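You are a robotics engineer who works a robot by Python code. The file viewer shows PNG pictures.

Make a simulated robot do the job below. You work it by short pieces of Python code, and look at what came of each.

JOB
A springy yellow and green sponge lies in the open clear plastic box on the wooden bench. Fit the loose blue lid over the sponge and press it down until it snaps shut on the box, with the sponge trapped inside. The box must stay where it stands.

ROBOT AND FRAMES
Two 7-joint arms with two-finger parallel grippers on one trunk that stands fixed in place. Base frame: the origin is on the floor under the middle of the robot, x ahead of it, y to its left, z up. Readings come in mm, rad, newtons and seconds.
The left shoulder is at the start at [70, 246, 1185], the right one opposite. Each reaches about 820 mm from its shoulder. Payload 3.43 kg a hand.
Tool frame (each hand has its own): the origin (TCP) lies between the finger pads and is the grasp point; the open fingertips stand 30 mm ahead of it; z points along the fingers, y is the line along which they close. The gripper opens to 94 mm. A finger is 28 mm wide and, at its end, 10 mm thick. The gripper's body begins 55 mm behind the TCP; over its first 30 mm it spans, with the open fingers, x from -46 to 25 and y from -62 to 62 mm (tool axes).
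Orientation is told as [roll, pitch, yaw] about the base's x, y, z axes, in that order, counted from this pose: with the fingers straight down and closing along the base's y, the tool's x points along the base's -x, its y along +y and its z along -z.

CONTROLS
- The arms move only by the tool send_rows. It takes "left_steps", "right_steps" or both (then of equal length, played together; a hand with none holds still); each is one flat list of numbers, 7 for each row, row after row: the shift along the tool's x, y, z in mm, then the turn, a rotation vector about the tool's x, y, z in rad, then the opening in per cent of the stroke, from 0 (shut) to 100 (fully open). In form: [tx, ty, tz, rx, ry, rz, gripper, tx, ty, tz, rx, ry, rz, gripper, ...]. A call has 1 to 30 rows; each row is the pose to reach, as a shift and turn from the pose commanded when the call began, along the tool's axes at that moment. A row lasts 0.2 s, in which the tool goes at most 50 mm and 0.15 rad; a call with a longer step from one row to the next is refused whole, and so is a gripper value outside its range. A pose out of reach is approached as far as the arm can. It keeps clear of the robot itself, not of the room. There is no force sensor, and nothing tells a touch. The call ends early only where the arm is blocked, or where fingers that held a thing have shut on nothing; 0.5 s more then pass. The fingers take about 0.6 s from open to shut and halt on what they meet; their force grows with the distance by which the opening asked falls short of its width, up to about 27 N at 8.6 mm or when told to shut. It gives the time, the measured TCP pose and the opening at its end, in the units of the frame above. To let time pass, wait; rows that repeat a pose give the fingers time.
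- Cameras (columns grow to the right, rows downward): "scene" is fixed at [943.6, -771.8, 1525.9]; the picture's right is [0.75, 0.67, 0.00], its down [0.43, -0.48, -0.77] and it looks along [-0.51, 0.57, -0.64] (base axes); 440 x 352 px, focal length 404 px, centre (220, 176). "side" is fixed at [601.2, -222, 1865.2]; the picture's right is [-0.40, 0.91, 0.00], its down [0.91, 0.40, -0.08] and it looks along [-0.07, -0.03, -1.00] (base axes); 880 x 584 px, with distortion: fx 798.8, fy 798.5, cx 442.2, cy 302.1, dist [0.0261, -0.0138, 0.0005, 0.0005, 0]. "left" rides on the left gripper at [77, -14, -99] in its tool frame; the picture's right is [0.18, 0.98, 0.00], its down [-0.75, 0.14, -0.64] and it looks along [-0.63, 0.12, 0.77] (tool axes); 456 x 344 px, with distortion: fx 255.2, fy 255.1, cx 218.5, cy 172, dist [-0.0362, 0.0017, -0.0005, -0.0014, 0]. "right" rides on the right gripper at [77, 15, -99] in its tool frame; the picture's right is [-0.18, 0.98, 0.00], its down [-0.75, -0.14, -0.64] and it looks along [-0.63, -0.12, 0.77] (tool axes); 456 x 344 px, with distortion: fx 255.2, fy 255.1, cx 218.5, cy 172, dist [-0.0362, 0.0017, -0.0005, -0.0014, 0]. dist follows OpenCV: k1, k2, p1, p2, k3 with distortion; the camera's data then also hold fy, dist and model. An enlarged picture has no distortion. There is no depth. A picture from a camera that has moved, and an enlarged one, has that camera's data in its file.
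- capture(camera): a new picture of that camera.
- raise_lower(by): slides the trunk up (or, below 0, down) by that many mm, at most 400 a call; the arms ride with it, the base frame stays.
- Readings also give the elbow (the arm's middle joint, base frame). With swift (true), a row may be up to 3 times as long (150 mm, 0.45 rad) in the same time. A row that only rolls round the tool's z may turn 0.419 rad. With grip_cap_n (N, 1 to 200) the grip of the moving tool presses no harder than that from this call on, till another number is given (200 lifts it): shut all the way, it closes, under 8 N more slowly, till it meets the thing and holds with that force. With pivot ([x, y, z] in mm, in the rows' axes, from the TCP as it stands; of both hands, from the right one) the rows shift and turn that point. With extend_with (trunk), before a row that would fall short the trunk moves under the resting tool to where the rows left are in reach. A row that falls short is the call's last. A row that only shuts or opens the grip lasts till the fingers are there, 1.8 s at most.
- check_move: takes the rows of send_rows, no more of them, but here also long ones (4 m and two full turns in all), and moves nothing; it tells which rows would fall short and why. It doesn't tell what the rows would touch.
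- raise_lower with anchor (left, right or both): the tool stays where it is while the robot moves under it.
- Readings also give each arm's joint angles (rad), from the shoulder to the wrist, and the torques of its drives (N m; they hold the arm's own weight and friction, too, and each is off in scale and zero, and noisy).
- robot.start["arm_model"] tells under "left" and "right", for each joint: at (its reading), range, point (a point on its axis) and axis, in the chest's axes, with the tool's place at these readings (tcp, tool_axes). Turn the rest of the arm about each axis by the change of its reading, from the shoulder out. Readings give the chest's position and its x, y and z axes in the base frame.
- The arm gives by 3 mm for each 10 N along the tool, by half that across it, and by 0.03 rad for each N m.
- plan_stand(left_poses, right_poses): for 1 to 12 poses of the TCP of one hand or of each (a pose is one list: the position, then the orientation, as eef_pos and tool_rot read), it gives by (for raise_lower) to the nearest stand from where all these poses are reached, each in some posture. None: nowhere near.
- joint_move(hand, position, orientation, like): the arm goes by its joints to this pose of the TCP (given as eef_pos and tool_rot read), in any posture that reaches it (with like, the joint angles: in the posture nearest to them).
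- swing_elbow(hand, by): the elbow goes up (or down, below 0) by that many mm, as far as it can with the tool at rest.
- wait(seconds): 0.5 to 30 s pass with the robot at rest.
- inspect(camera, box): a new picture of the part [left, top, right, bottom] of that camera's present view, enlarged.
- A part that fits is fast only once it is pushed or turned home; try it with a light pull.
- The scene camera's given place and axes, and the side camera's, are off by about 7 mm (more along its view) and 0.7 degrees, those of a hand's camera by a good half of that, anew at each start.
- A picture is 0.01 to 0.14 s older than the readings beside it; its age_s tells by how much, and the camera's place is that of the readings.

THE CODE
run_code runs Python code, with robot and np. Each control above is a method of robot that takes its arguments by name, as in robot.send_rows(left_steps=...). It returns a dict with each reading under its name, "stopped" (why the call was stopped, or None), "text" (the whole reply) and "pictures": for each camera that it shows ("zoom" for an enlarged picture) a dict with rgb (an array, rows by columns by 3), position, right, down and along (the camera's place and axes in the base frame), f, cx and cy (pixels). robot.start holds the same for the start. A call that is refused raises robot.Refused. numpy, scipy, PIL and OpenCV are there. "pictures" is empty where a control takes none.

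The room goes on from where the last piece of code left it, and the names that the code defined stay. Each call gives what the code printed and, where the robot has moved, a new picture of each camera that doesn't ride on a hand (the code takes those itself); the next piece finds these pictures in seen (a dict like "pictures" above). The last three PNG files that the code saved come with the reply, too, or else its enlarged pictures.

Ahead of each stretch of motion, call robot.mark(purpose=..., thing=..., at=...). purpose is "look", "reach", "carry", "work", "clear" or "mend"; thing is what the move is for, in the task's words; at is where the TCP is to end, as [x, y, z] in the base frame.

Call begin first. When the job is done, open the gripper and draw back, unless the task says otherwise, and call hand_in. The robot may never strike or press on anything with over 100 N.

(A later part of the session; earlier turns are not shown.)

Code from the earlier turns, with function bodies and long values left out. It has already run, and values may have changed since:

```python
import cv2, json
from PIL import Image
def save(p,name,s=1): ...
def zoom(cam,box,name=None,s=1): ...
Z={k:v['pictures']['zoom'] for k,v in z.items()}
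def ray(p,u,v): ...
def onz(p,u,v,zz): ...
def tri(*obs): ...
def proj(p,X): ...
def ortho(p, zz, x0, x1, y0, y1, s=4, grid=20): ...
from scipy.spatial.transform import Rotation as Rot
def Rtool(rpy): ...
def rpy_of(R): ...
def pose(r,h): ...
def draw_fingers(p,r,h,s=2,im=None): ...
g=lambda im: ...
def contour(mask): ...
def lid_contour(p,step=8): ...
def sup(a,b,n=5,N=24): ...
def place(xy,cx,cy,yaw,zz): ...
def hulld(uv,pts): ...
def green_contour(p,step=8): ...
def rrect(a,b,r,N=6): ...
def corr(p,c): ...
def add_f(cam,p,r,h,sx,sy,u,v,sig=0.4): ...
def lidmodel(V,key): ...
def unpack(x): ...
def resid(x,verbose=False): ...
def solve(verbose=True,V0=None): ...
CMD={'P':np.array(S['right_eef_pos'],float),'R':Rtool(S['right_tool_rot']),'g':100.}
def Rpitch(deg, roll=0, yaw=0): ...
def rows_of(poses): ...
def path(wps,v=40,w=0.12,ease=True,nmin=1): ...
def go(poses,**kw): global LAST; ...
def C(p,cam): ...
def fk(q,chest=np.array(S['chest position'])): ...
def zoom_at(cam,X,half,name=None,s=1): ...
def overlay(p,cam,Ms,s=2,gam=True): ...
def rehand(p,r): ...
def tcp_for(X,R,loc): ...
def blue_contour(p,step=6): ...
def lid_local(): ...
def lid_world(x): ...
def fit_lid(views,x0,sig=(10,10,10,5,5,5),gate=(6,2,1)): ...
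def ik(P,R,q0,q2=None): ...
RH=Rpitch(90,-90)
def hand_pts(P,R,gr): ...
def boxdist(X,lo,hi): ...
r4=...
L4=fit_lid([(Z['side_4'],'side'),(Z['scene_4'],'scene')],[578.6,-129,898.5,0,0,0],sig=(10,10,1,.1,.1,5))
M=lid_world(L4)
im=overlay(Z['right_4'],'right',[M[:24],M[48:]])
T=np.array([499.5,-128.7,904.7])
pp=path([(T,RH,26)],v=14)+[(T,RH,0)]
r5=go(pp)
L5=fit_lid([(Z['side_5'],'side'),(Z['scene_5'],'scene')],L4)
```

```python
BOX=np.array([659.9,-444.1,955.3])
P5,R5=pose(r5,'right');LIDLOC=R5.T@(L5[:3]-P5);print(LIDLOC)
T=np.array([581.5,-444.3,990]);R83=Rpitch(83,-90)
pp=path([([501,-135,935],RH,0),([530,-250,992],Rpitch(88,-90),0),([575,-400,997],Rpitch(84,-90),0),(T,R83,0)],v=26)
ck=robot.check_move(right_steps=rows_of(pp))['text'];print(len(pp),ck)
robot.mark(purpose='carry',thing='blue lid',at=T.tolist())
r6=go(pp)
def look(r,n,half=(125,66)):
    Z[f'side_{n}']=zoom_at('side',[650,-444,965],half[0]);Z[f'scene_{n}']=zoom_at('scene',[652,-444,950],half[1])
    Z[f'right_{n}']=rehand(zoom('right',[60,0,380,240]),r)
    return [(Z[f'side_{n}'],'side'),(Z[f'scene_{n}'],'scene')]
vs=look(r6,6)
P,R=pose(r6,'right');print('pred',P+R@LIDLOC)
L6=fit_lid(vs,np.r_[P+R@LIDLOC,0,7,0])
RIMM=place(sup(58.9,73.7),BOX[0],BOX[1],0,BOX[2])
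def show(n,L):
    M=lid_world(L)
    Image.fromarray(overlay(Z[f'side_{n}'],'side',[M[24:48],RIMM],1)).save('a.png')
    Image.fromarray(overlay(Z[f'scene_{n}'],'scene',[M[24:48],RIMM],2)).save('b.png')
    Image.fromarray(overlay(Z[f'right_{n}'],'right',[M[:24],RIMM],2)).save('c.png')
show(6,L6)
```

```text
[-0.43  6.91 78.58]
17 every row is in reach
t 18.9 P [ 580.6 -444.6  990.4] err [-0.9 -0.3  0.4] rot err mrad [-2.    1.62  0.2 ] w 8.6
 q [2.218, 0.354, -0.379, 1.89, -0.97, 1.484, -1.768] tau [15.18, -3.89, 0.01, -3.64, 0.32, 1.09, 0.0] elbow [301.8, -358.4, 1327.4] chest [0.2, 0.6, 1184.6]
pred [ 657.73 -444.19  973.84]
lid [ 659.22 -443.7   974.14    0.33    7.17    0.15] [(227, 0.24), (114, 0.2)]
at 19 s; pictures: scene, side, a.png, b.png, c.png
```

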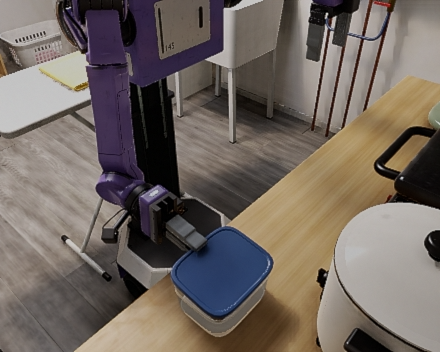

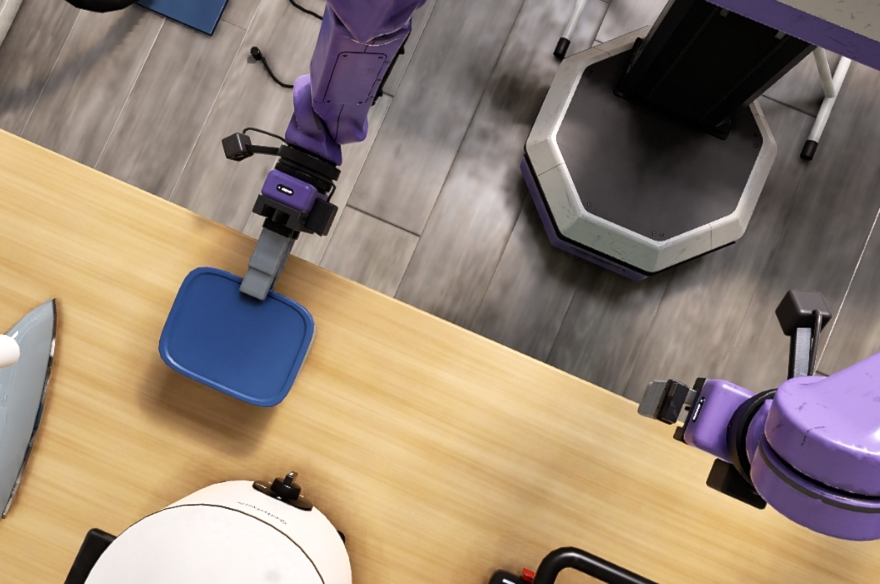

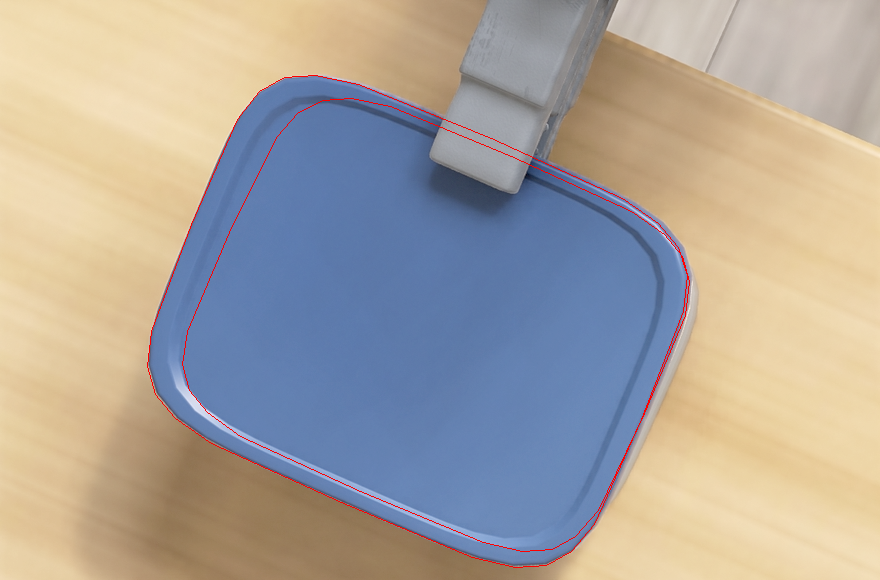

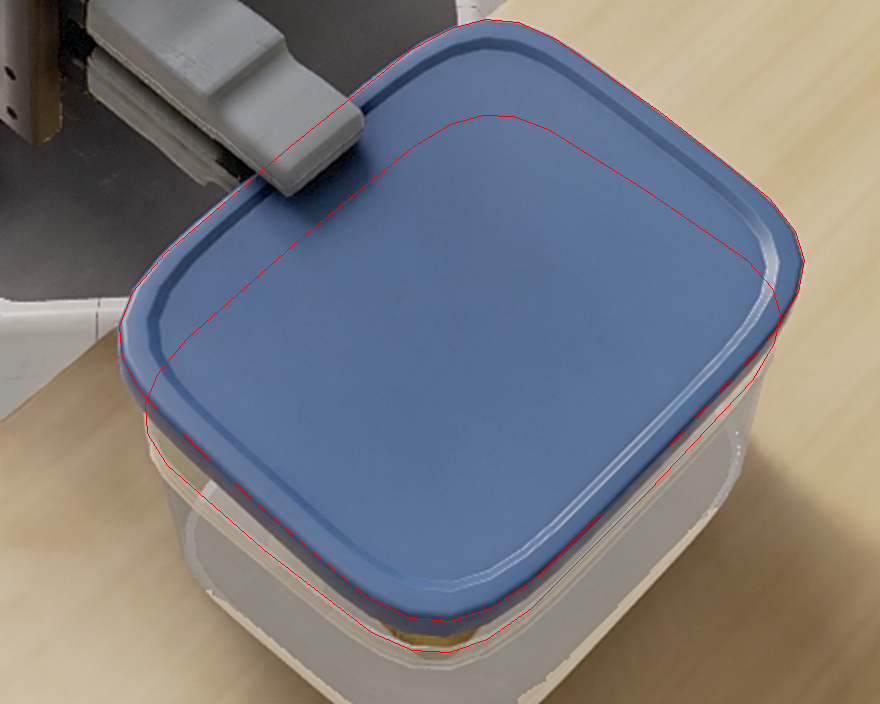

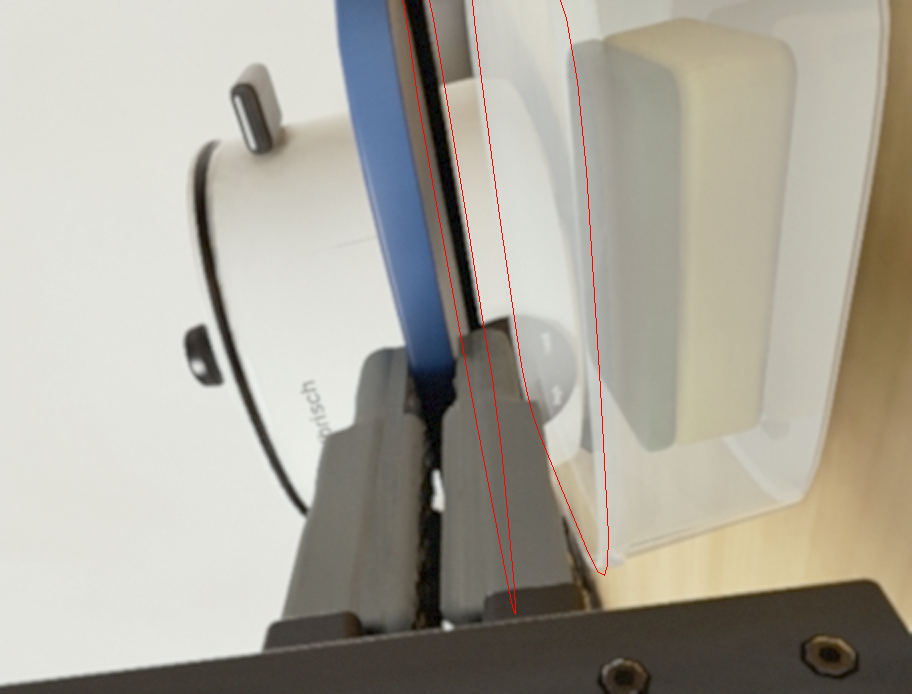

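```python
def shift_lid(L,target,dp=0,dyaw=0):
    dR=Rot.from_euler('yz',[dp,dyaw],degrees=True).as_matrix()
    return np.array(target)+dR@(CMD['P']-L[:3]),dR@CMD['R']
T,Rn=shift_lid(L6,[661.9,-444.1,960.4],0.7,-0.1);print(T)
robot.mark(purpose='carry',thing='blue lid',at=T.tolist())
mid=T+[0,0,6]
r7=go([(mid+[-1,0,3],Rn,0),(mid+[0,0,-1],Rn,0),(T+[0,0,2],Rn,0),(T,Rn,0)])
vs=look(r7,7)
L7=fit_lid(vs,[661.9,-444.1,960.4,0,7.9,0]);show(7,L7)
Image.fromarray(zoom('right',[130,0,330,200])['rgb']).resize((912,694),Image.BICUBIC).save('c.png')
```

```text
[ 584.38 -444.57  977.2 ]
t 20.1 P [ 585.2 -445.7  978.1] err [ 0.82 -1.13  0.9 ] rot err mrad [-2.    1.41  1.95] w 8.6
 q [2.189, 0.374, -0.36, 1.862, -0.967, 1.466, -1.772] tau [14.82, -2.97, 0.42, -3.45, 0.2, 1.13, -0.09] elbow [303.8, -359.9, 1314.6] chest [0.1, 0.7, 1184.2]
lid [ 661.4  -445.78  960.55    0.09    8.51   -0.02] [(222, 0.2), (110, 0.17)]
at 20 s; pictures: scene, side, a.png, b.png, c.png
```

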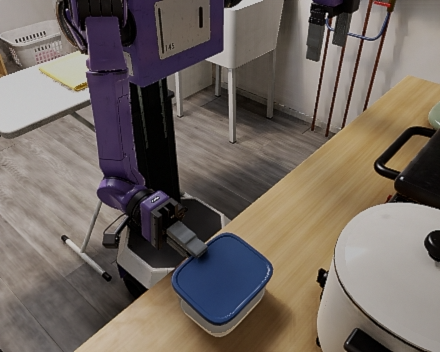

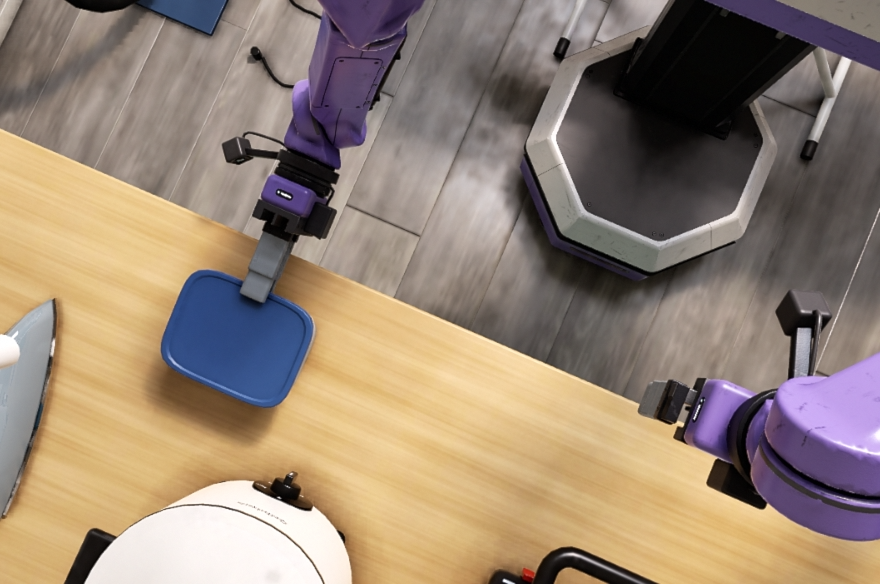

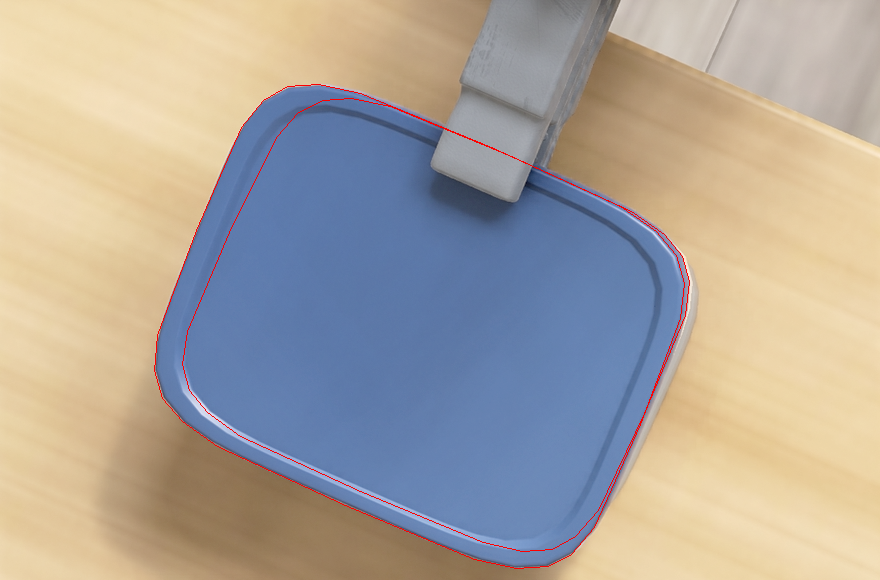

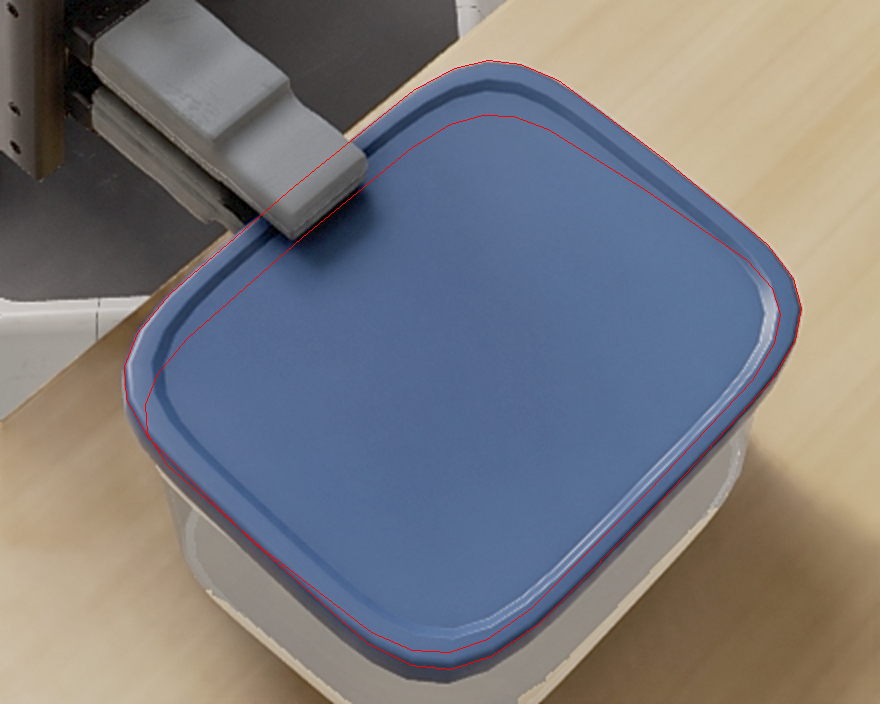

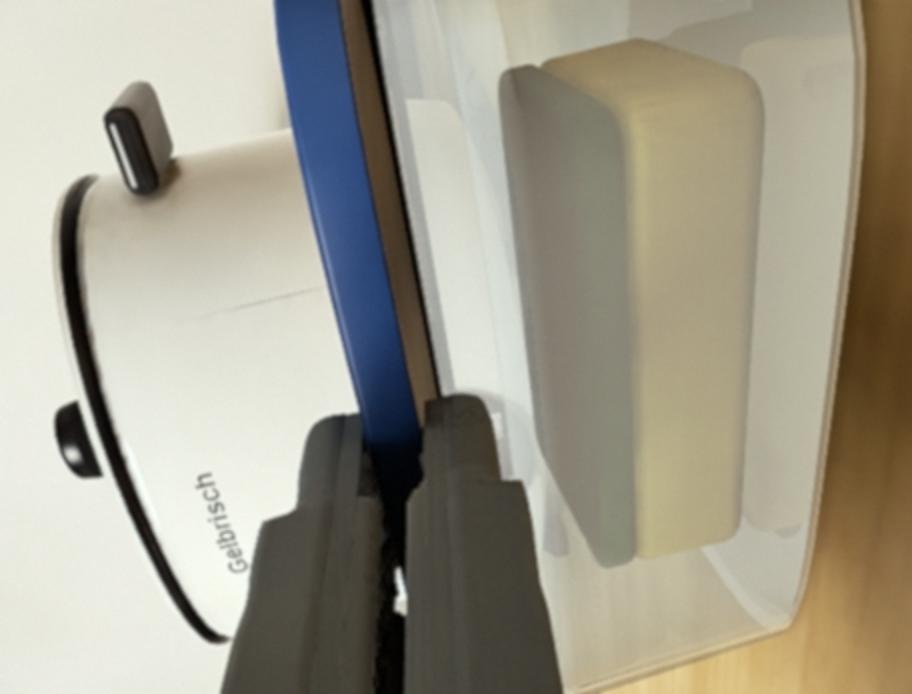

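```python
def warp_to(p,q):
    s=q['f']/p['f'];A=np.array([[s,0,q['cx']-s*p['cx']],[0,s,q['cy']-s*p['cy']]])
    return cv2.warpAffine(p['rgb'],A,(q['rgb'].shape[1],q['rgb'].shape[0]))
def diffim(p,q,s=1):
    a=cv2.cvtColor(warp_to(p,q),cv2.COLOR_RGB2HSV)[...,1];b=cv2.cvtColor(q['rgb'],cv2.COLOR_RGB2HSV)[...,1]
    return cv2.resize(np.clip(np.dstack([a,b,b])*1.6,0,255).astype(np.uint8),None,fx=s,fy=s)
Image.fromarray(diffim(Z['scene_6'],Z['scene_7'],2)).save('a.png')
Image.fromarray(diffim(Z['side_6'],Z['side_7'])).save('b.png')
p=rehand(zoom('right',[195,80,275,150]),r7)
Image.fromarray(draw_fingers(C(p,'right'),r7,'right',2,overlay(p,'right',[RIMM],2,False))).save('c.png')
print(fit_lid([(Z['side_7'],'side')],L7,sig=(5,5,.5,.2,.5,3)),fit_lid([(Z['scene_7'],'scene')],L7,sig=(5,5,.1,.2,.5,3)))
```

```text
lid [ 661.53 -446.14  959.32    0.19    8.71    0.02] [(222, 0.15)]
lid [ 661.3  -445.73  960.54    0.04    8.28   -0.1 ] [(113, 0.19)]
[ 661.53 -446.14  959.32    0.19    8.71    0.02] [ 661.3  -445.73  960.54    0.04    8.28   -0.1 ]
at 20 s; pictures: a.png, b.png, c.png
```

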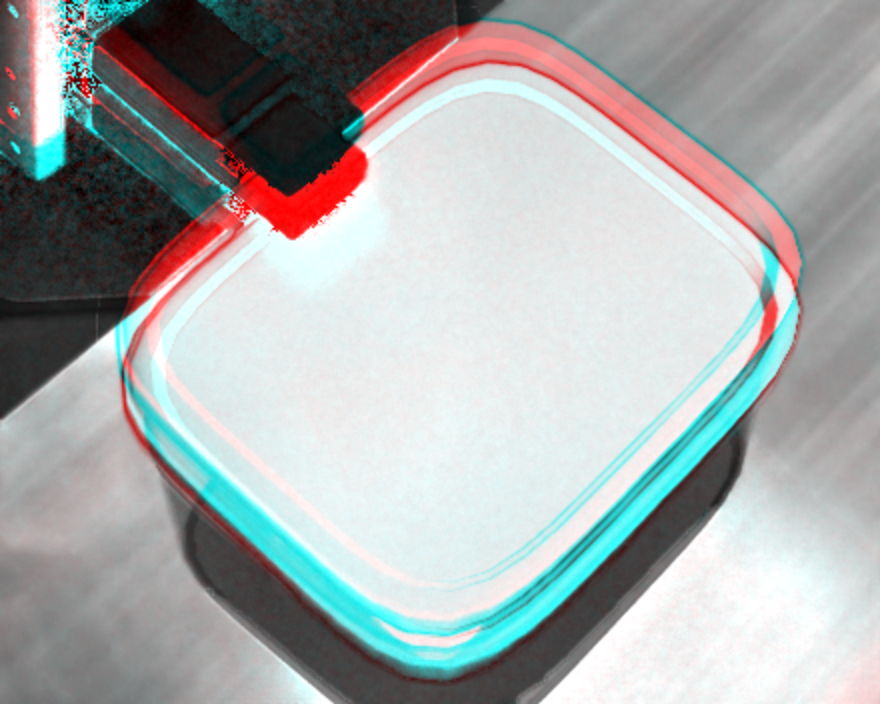

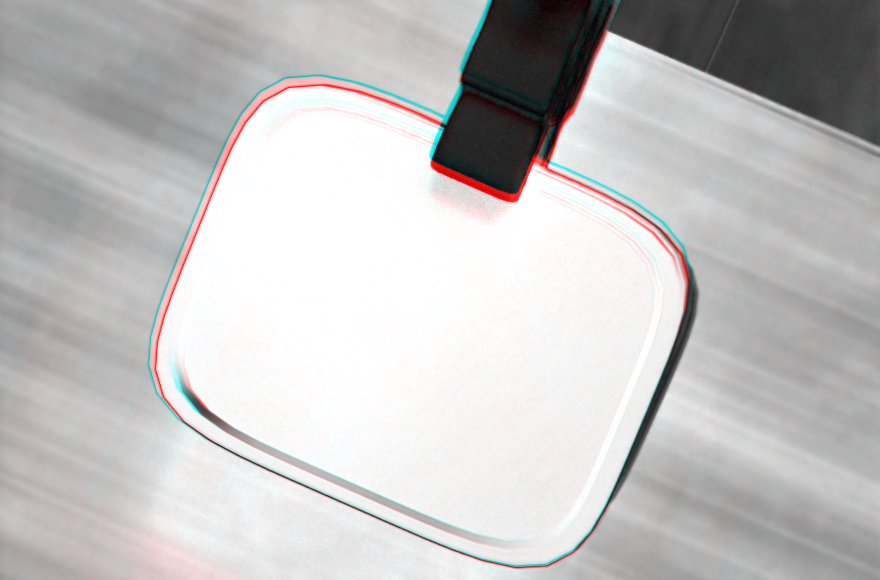

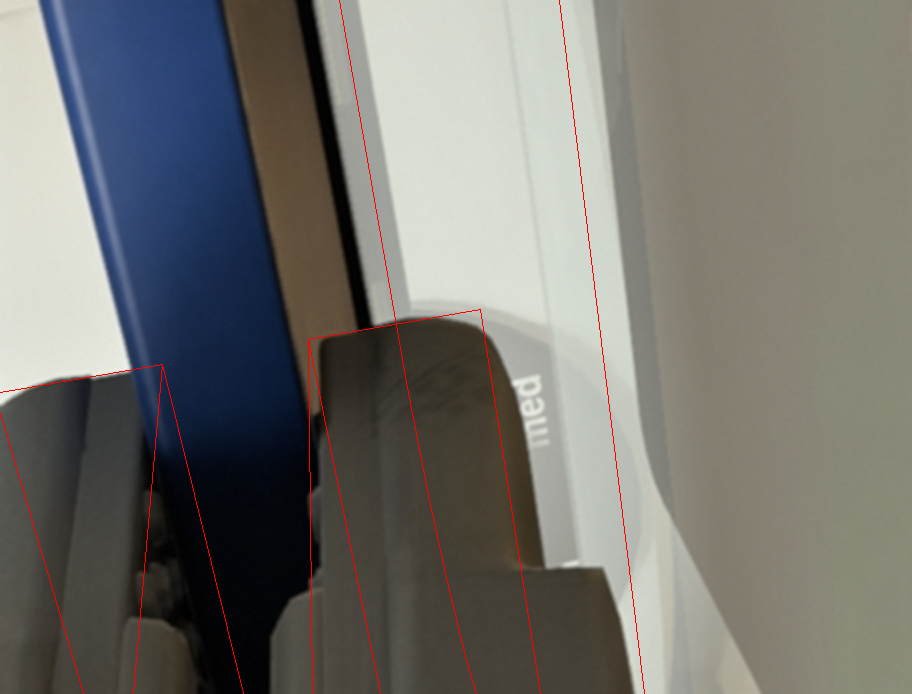

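```python
far=np.array([721,-445.8,952.]);dR=Rot.from_euler('y',1.2,degrees=True).as_matrix()
T=far+dR@(CMD['P']-far)+[0,1.5,0];Rn=dR@CMD['R'];print(T)
robot.mark(purpose='carry',thing='blue lid',at=T.tolist())
r8=go([(T,Rn,0)])
vs=look(r8,8)
L8=fit_lid(vs,L7+[0,1.5,1,0,1,0])
if abs(L8[1]-BOX[1])<0.8 and L8[0]>660.6:
    robot.mark(purpose='clear',thing='blue lid',at=T.tolist())
    r9=go([(T,Rn,16)])
    vs=look(r9,9);L9=fit_lid(vs,L8);show(9,L9)
    Image.fromarray(zoom('right',[130,0,330,200])['rgb']).resize((912,694),Image.BICUBIC).save('c.png')
```

```text
[ 584.93 -443.07  980.06]
t 20.9 P [ 584.5 -443.4  981.4] err [-0.43 -0.33  1.34] rot err mrad [-0.97 -1.54  0.95] w 8.6
 q [2.206, 0.363, -0.365, 1.871, -0.956, 1.433, -1.752] tau [15.58, -3.72, 0.31, -3.19, 0.26, 1.05, -0.01] elbow [302.4, -359.5, 1321.0] chest [0.1, 0.6, 1184.2]
lid [ 661.82 -444.15  961.87    0.25    9.3    -0.01] [(222, 0.2), (113, 0.17)]
t 21.4 P [ 584.7 -443.5  981.3] err [-0.23 -0.43  1.24] rot err mrad [-0.97 -1.54  0.95] w 15.4
 q [2.206, 0.363, -0.365, 1.869, -0.956, 1.433, -1.751] tau [14.86, -3.12, -0.14, -3.67, 0.27, 1.03, -0.07] elbow [300.9, -360.4, 1321.0] chest [0.1, 0.7, 1184.2]
lid [ 662.24 -444.03  958.88    0.23    9.44    0.05] [(220, 0.2), (107, 0.18)]
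at 21 s; pictures: scene, side, a.png, b.png, c.png
```

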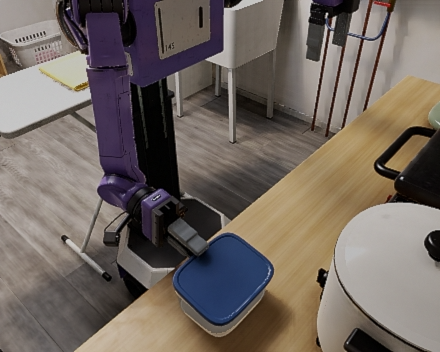

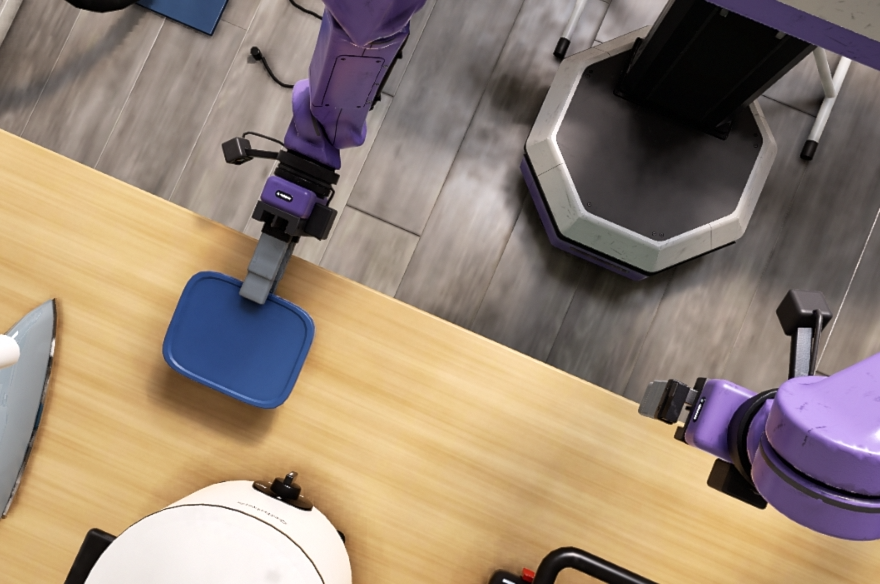

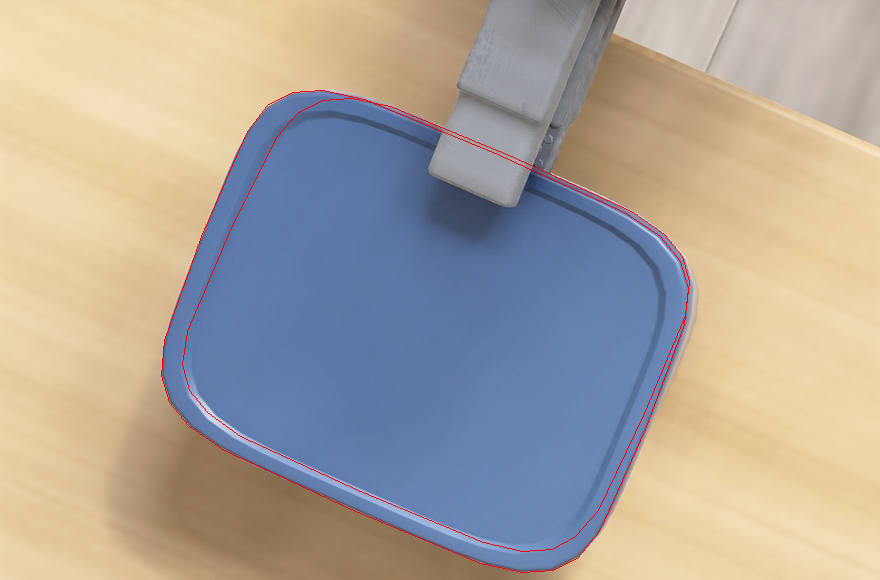

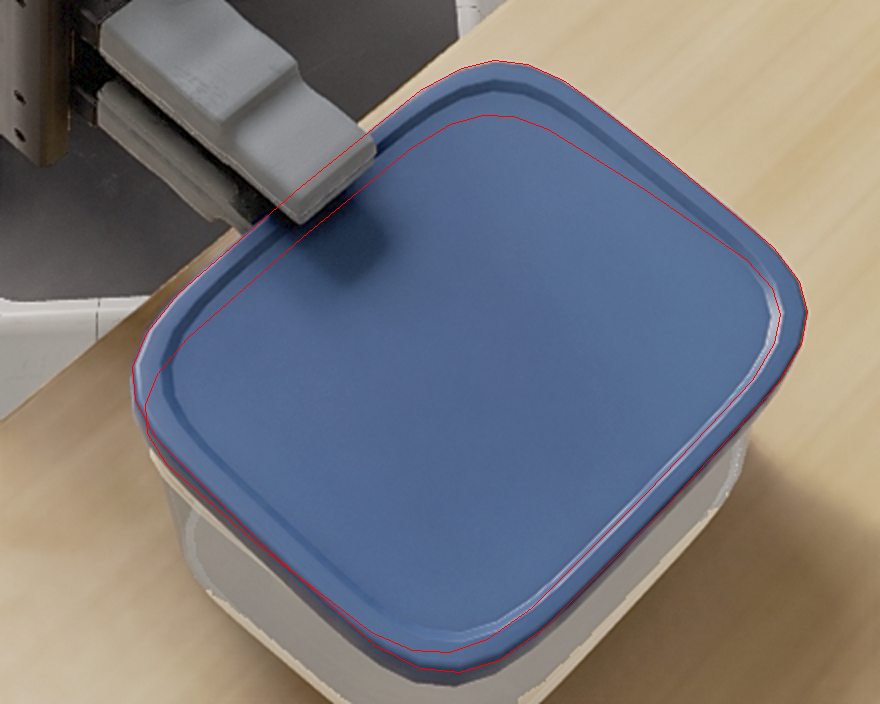

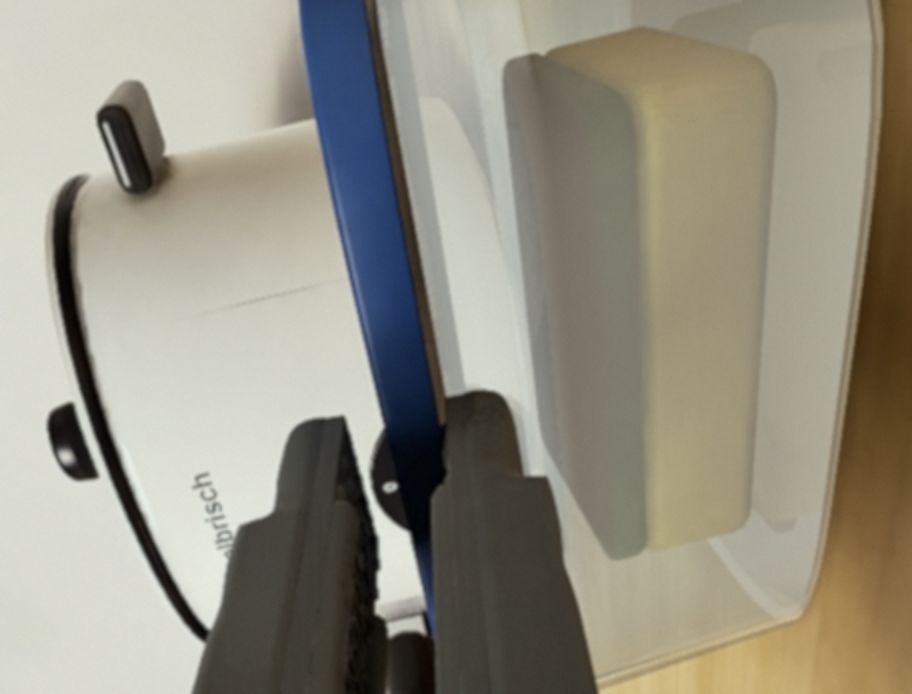

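```python
T=CMD['P']-23*CMD['R'][:,2]
robot.mark(purpose='clear',thing='blue lid',at=T.tolist())
r10=go(path([(T,CMD['R'],16)],v=4))
vs=look(r10,10);L10=fit_lid(vs,[660,-444,951,0,0,0],gate=(10,5,2,1));show(10,L10)
Image.fromarray(diffim(Z['scene_6'],Z['scene_10'],2)).save('a.png')
Image.fromarray(zoom('right',[130,0,350,200])['rgb']).resize((912,694),Image.BICUBIC).save('c.png')
```

```text
t 23.3 P [ 561.9 -443.3  985.3] err [-0.31 -0.27  1.68] rot err mrad [-0.97 -1.54  0.95] w 15.4
 q [2.244, 0.363, -0.401, 1.95, -0.997, 1.494, -1.784] tau [14.94, -2.91, 0.24, -2.5, 0.16, 1.18, 0.01] elbow [296.3, -357.5, 1331.4] chest [0.1, 0.8, 1184.2]
lid [ 660.54 -446.49  953.8     2.62    0.95   -1.71] [(233, 0.2), (114, 0.18)]
at 23 s; pictures: scene, side, b.png, a.png, c.png
```

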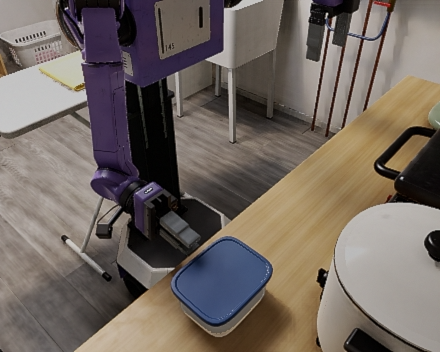

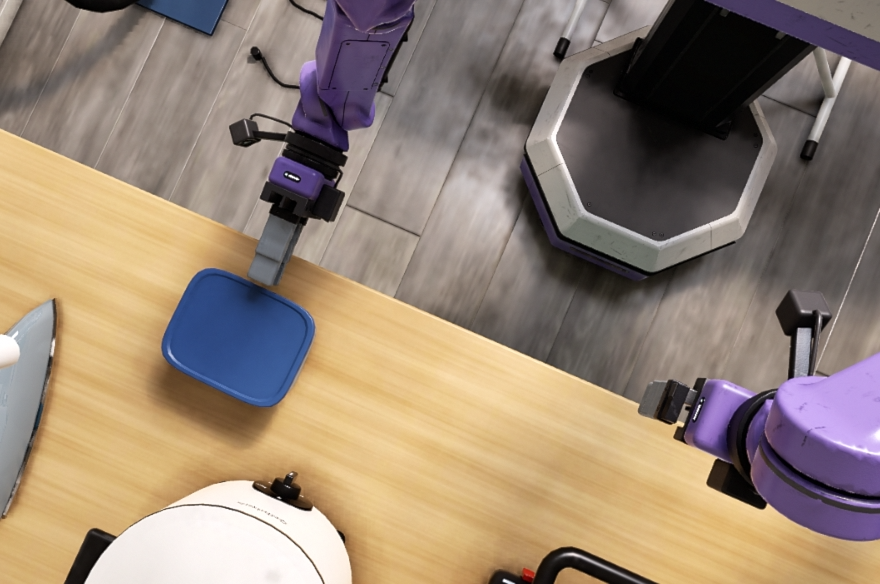

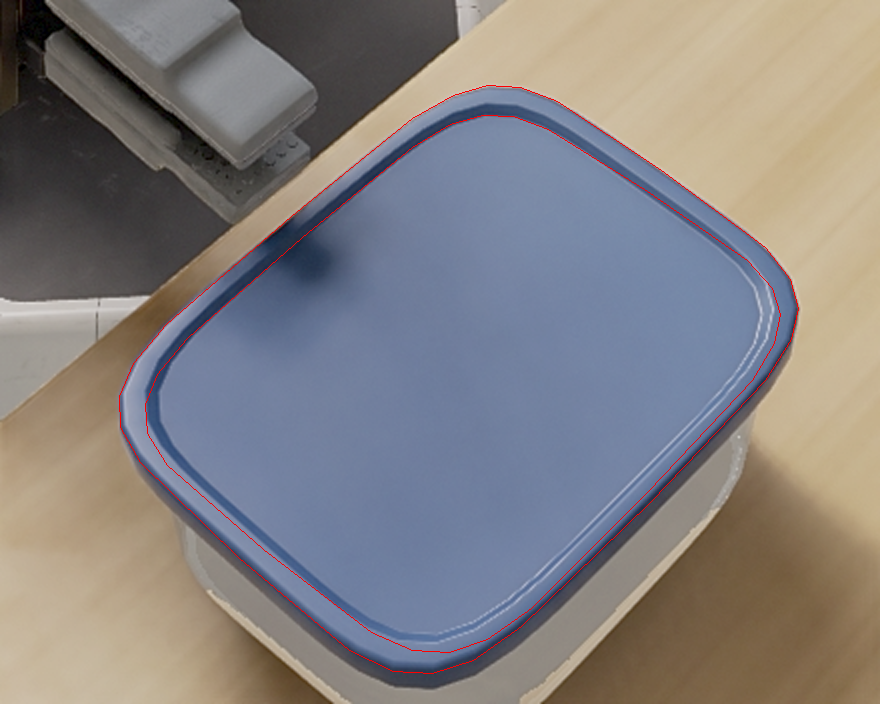

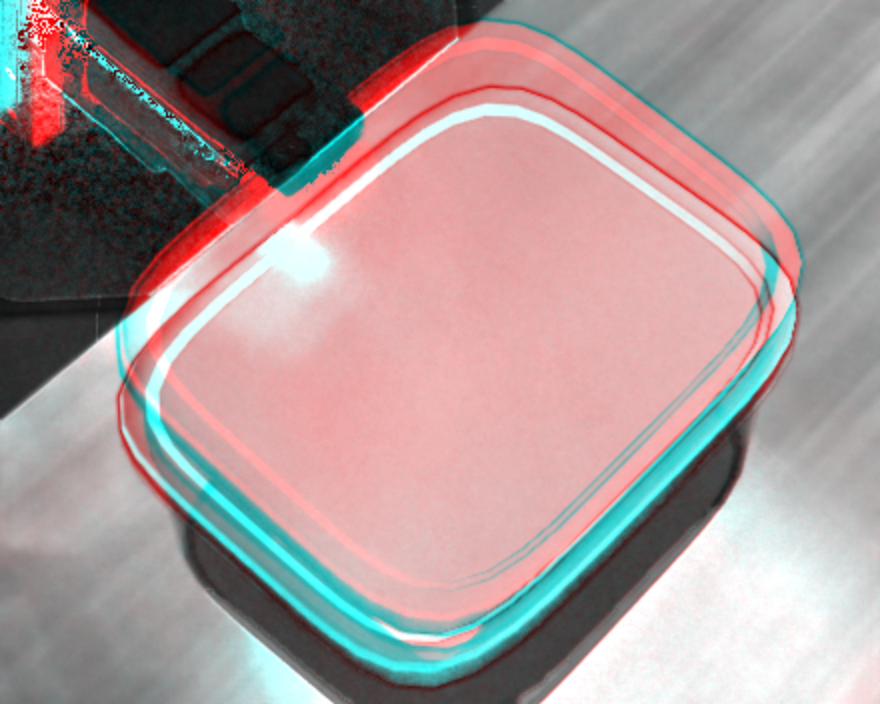

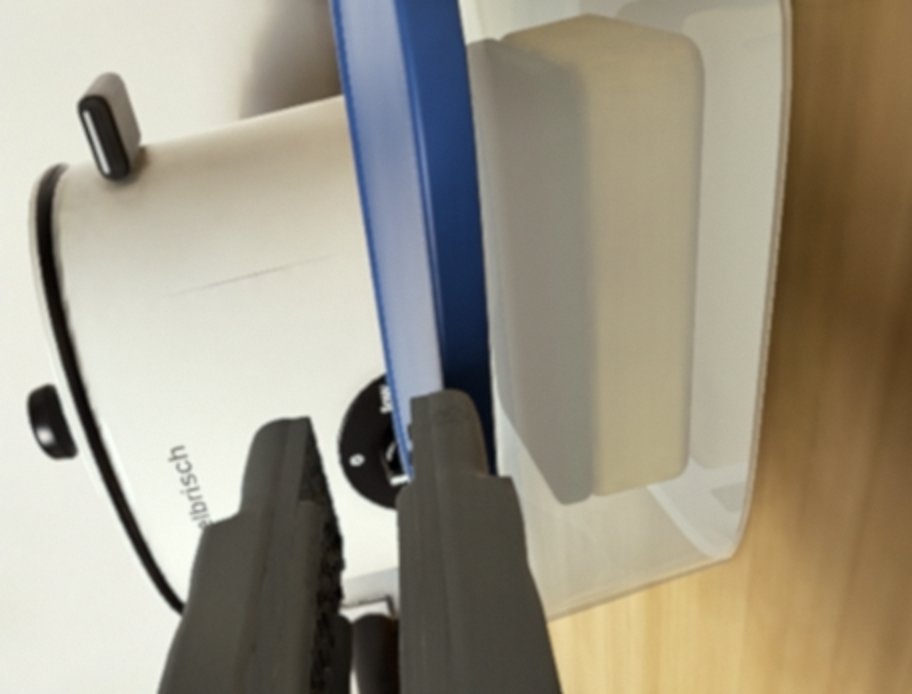

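```python
R15=Rpitch(15,-90)
TN=np.array([656.3,-545,967.5])
hp=hand_pts(TN,R15,53);print(TN+R15@[0,-30,30],TN+R15@[0,30,30])
pp=path([([572,-475,1004],Rpitch(66,-90),22),([628,-545,1000],Rpitch(30,-90),48),(TN,R15,53)],v=30,w=.115)
print(len(pp),[round(min(boxdist(hand_pts(*a),[597,-525,899],[724,-368,967]),boxdist(hand_pts(*a),[547,-1000,0],[1200,1000,900]))) for a in pp])
for pt in(0,4,8):
    tail=[(TN+[0,10,0],R15,53),(TN+[0,5,40],R15,53),([658,-444,1005],Rpitch(pt,-90),0),([658,-444,975],Rpitch(pt,-90),0)]
    print(pt,robot.check_move(right_steps=rows_of(pp+tail))['text'])
q=np.array(r10['right_joint angles'])
for P,R,_ in pp+tail:
    q=ik(np.array(P),R,q,0.36);print(q)
Image.fromarray(ortho(C(Z['side_10'],'side'),961,585,735,-535,-355,6,10)).save('a.png')
```

```text
[ 693.04 -545.    946.29] [ 635.09 -545.    930.76]
13 [8, 8, 9, 7, 2, 0, 0, 0, 5, 6, 6, 6, 6]
0 every row is in reach
4 every row is in reach
8 every row is in reach
[ 2.27  0.36 -0.42  1.95 -0.99  1.43 -1.74]
[ 2.34  0.36 -0.45  1.95 -1.    1.27 -1.64]
[ 2.4   0.36 -0.48  1.92 -1.04  1.07 -1.49]
[ 2.43  0.36 -0.49  1.86 -1.11  0.89 -1.32]
[ 2.43  0.36 -0.5   1.78 -1.24  0.74 -1.1 ]
[ 2.41  0.36 -0.51  1.67 -1.46  0.63 -0.81]
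[ 2.37  0.36 -0.51  1.55 -1.77  0.59 -0.45]
[ 2.31  0.36 -0.5   1.41 -2.12  0.61 -0.1 ]
[ 2.24  0.36 -0.49  1.27 -2.42  0.7   0.18]
[ 2.16  0.36 -0.48  1.11 -2.65  0.82  0.37]
[ 2.03  0.36 -0.47  0.91 -2.8   0.99  0.48]
[ 1.89  0.36 -0.5   0.7  -2.85  1.16  0.52]
[ 1.8   0.36 -0.57  0.56 -2.82  1.27  0.52]
[ 1.85  0.36 -0.47  0.64 -2.93  1.21  0.56]
[ 1.91  0.36 -0.51  0.62 -2.96  1.3   0.54]
[ 2.05  0.36 -0.04  0.82 -3.59  1.26  0.91]
[ 2.    0.36 -0.04  0.82 -3.55  1.2   0.93]
at 23 s; pictures: scene, side, a.png
```

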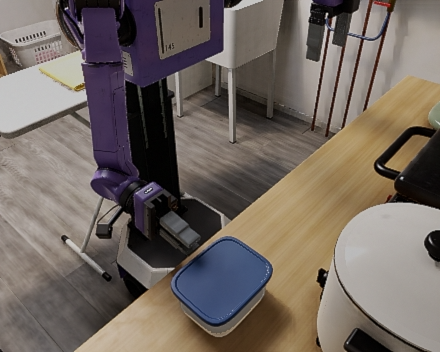

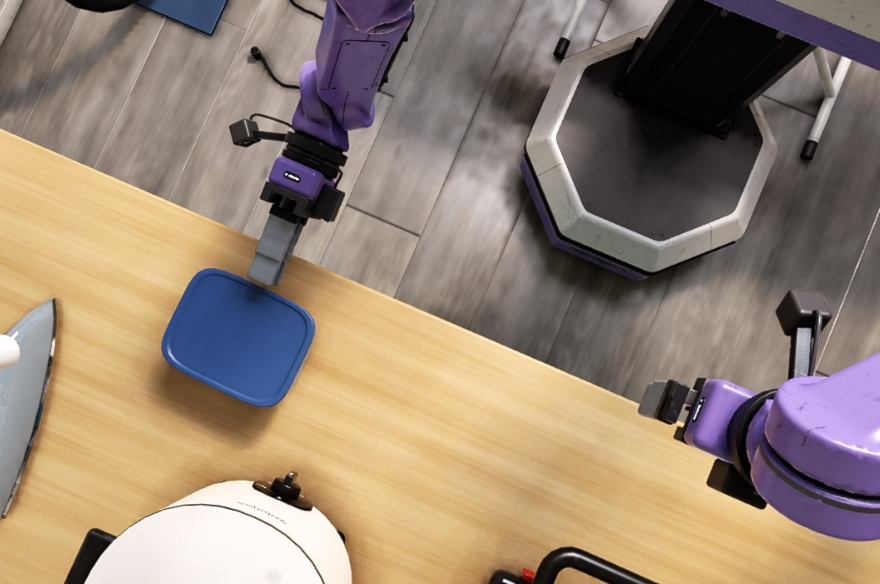

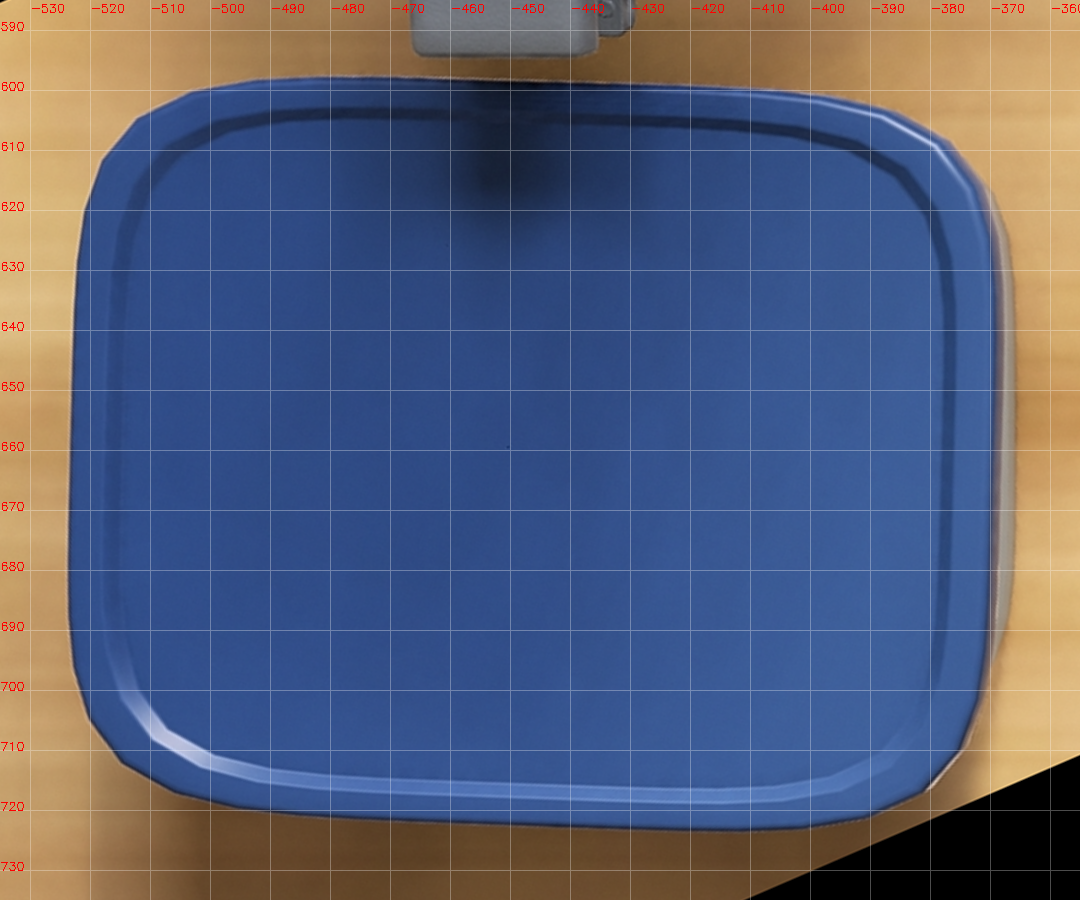

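```python
R25=Rpitch(25,-90);TN=np.array([657,-546,962.5])
pp=path([([566,-480,1000],Rpitch(68,-90),22),([600,-545,1000],Rpitch(45,-90),38),([645,-552,975],Rpitch(29,-90),47),(TN,R25,48)],v=30,w=.115)
cl=[round(min(boxdist(hand_pts(*a),[597,-525,899],[724,-368,967]),boxdist(hand_pts(*a),[547,-1000,0],[1200,1000,900]))) for a in pp];print(len(pp),cl)
tail=[(TN+[0,11,0],R25,48),(TN+[0,5,55],R25,48),([658,-444,1005],Rpitch(4,-90),0),([658,-444,975],Rpitch(4,-90),0)]
ck=robot.check_move(right_steps=rows_of(pp+tail))['text'];print(ck)
if min(cl)>=6 and 'every row' in ck:
    robot.mark(purpose='mend',thing='blue lid',at=TN.tolist())
    r11=go(pp)
    vs=look(r11,11,(140,72));L11=fit_lid(vs,L10)
    Image.fromarray(g(draw_fingers(C(Z['side_11'],'side'),r11,'right',1))).save('a.png')
    Image.fromarray(g(draw_fingers(C(Z['scene_11'],'scene'),r11,'right',2))).save('b.png')
    M=lid_world(L11);Image.fromarray(overlay(Z['right_11'],'right',[M[:24],M[48:]],2)).save('c.png')
```

```text
11 [9, 10, 11, 10, 5, 1, 7, 11, 13, 11, 7]
every row is in reach
at 23 s; pictures: scene, side
```

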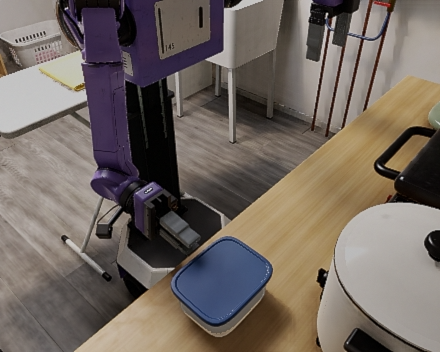

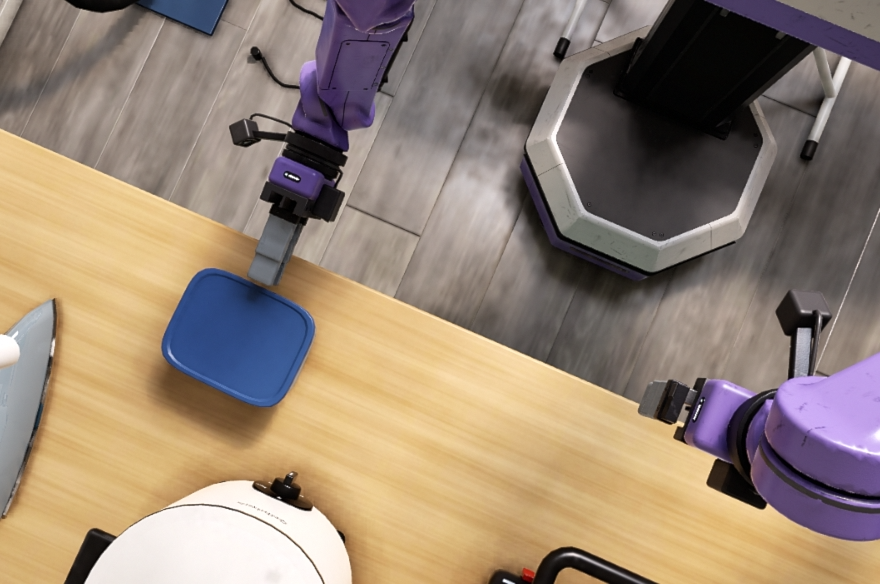

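```python
pp=path([([564,-480,1007],Rpitch(68,-90),22),([596,-546,1010],Rpitch(46,-90),36),([645,-553,978],Rpitch(29,-90),47),(TN,R25,48)],v=28,w=.11)
cl=[round(min(boxdist(hand_pts(*a),[597,-525,899],[724,-368,967]),boxdist(hand_pts(*a),[547,-1000,0],[1200,1000,900]))) for a in pp];print(len(pp),cl)
ck=robot.check_move(right_steps=rows_of(pp+tail))['text'];print(ck)
if min(cl)>=6 and 'every row' in ck:
    robot.mark(purpose='mend',thing='blue lid',at=TN.tolist())
    r11=go(pp)
    vs=look(r11,11,(140,72));L11=fit_lid(vs,L10)
    Image.fromarray(g(draw_fingers(C(Z['side_11'],'side'),r11,'right',1))).save('a.png')
    Image.fromarray(g(draw_fingers(C(Z['scene_11'],'scene'),r11,'right',2))).save('b.png')
    M=lid_world(L11);Image.fromarray(overlay(Z['right_11'],'right',[M[:24],M[48:]],2)).save('c.png')
```

```text
12 [9, 11, 16, 16, 12, 7, 7, 10, 13, 14, 11, 7]
every row is in reach
t 26.4 P [ 656.6 -547.   965. ] err [-0.4 -1.   2.5] rot err mrad [-0.   -2.67 -2.8 ] w 43.6
 q [1.831, 0.195, -0.852, 0.878, -2.203, 1.1, 0.244] tau [21.16, -1.9, -2.7, -4.38, 0.36, -0.18, -0.04] elbow [344.0, -325.2, 1239.1] chest [-0.0, 0.7, 1184.4]
lid [ 660.54 -446.51  953.63    2.83    0.63   -1.72] [(197, 0.18), (83, 0.19)]
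at 26 s; pictures: scene, side, a.png, b.png, c.png
```

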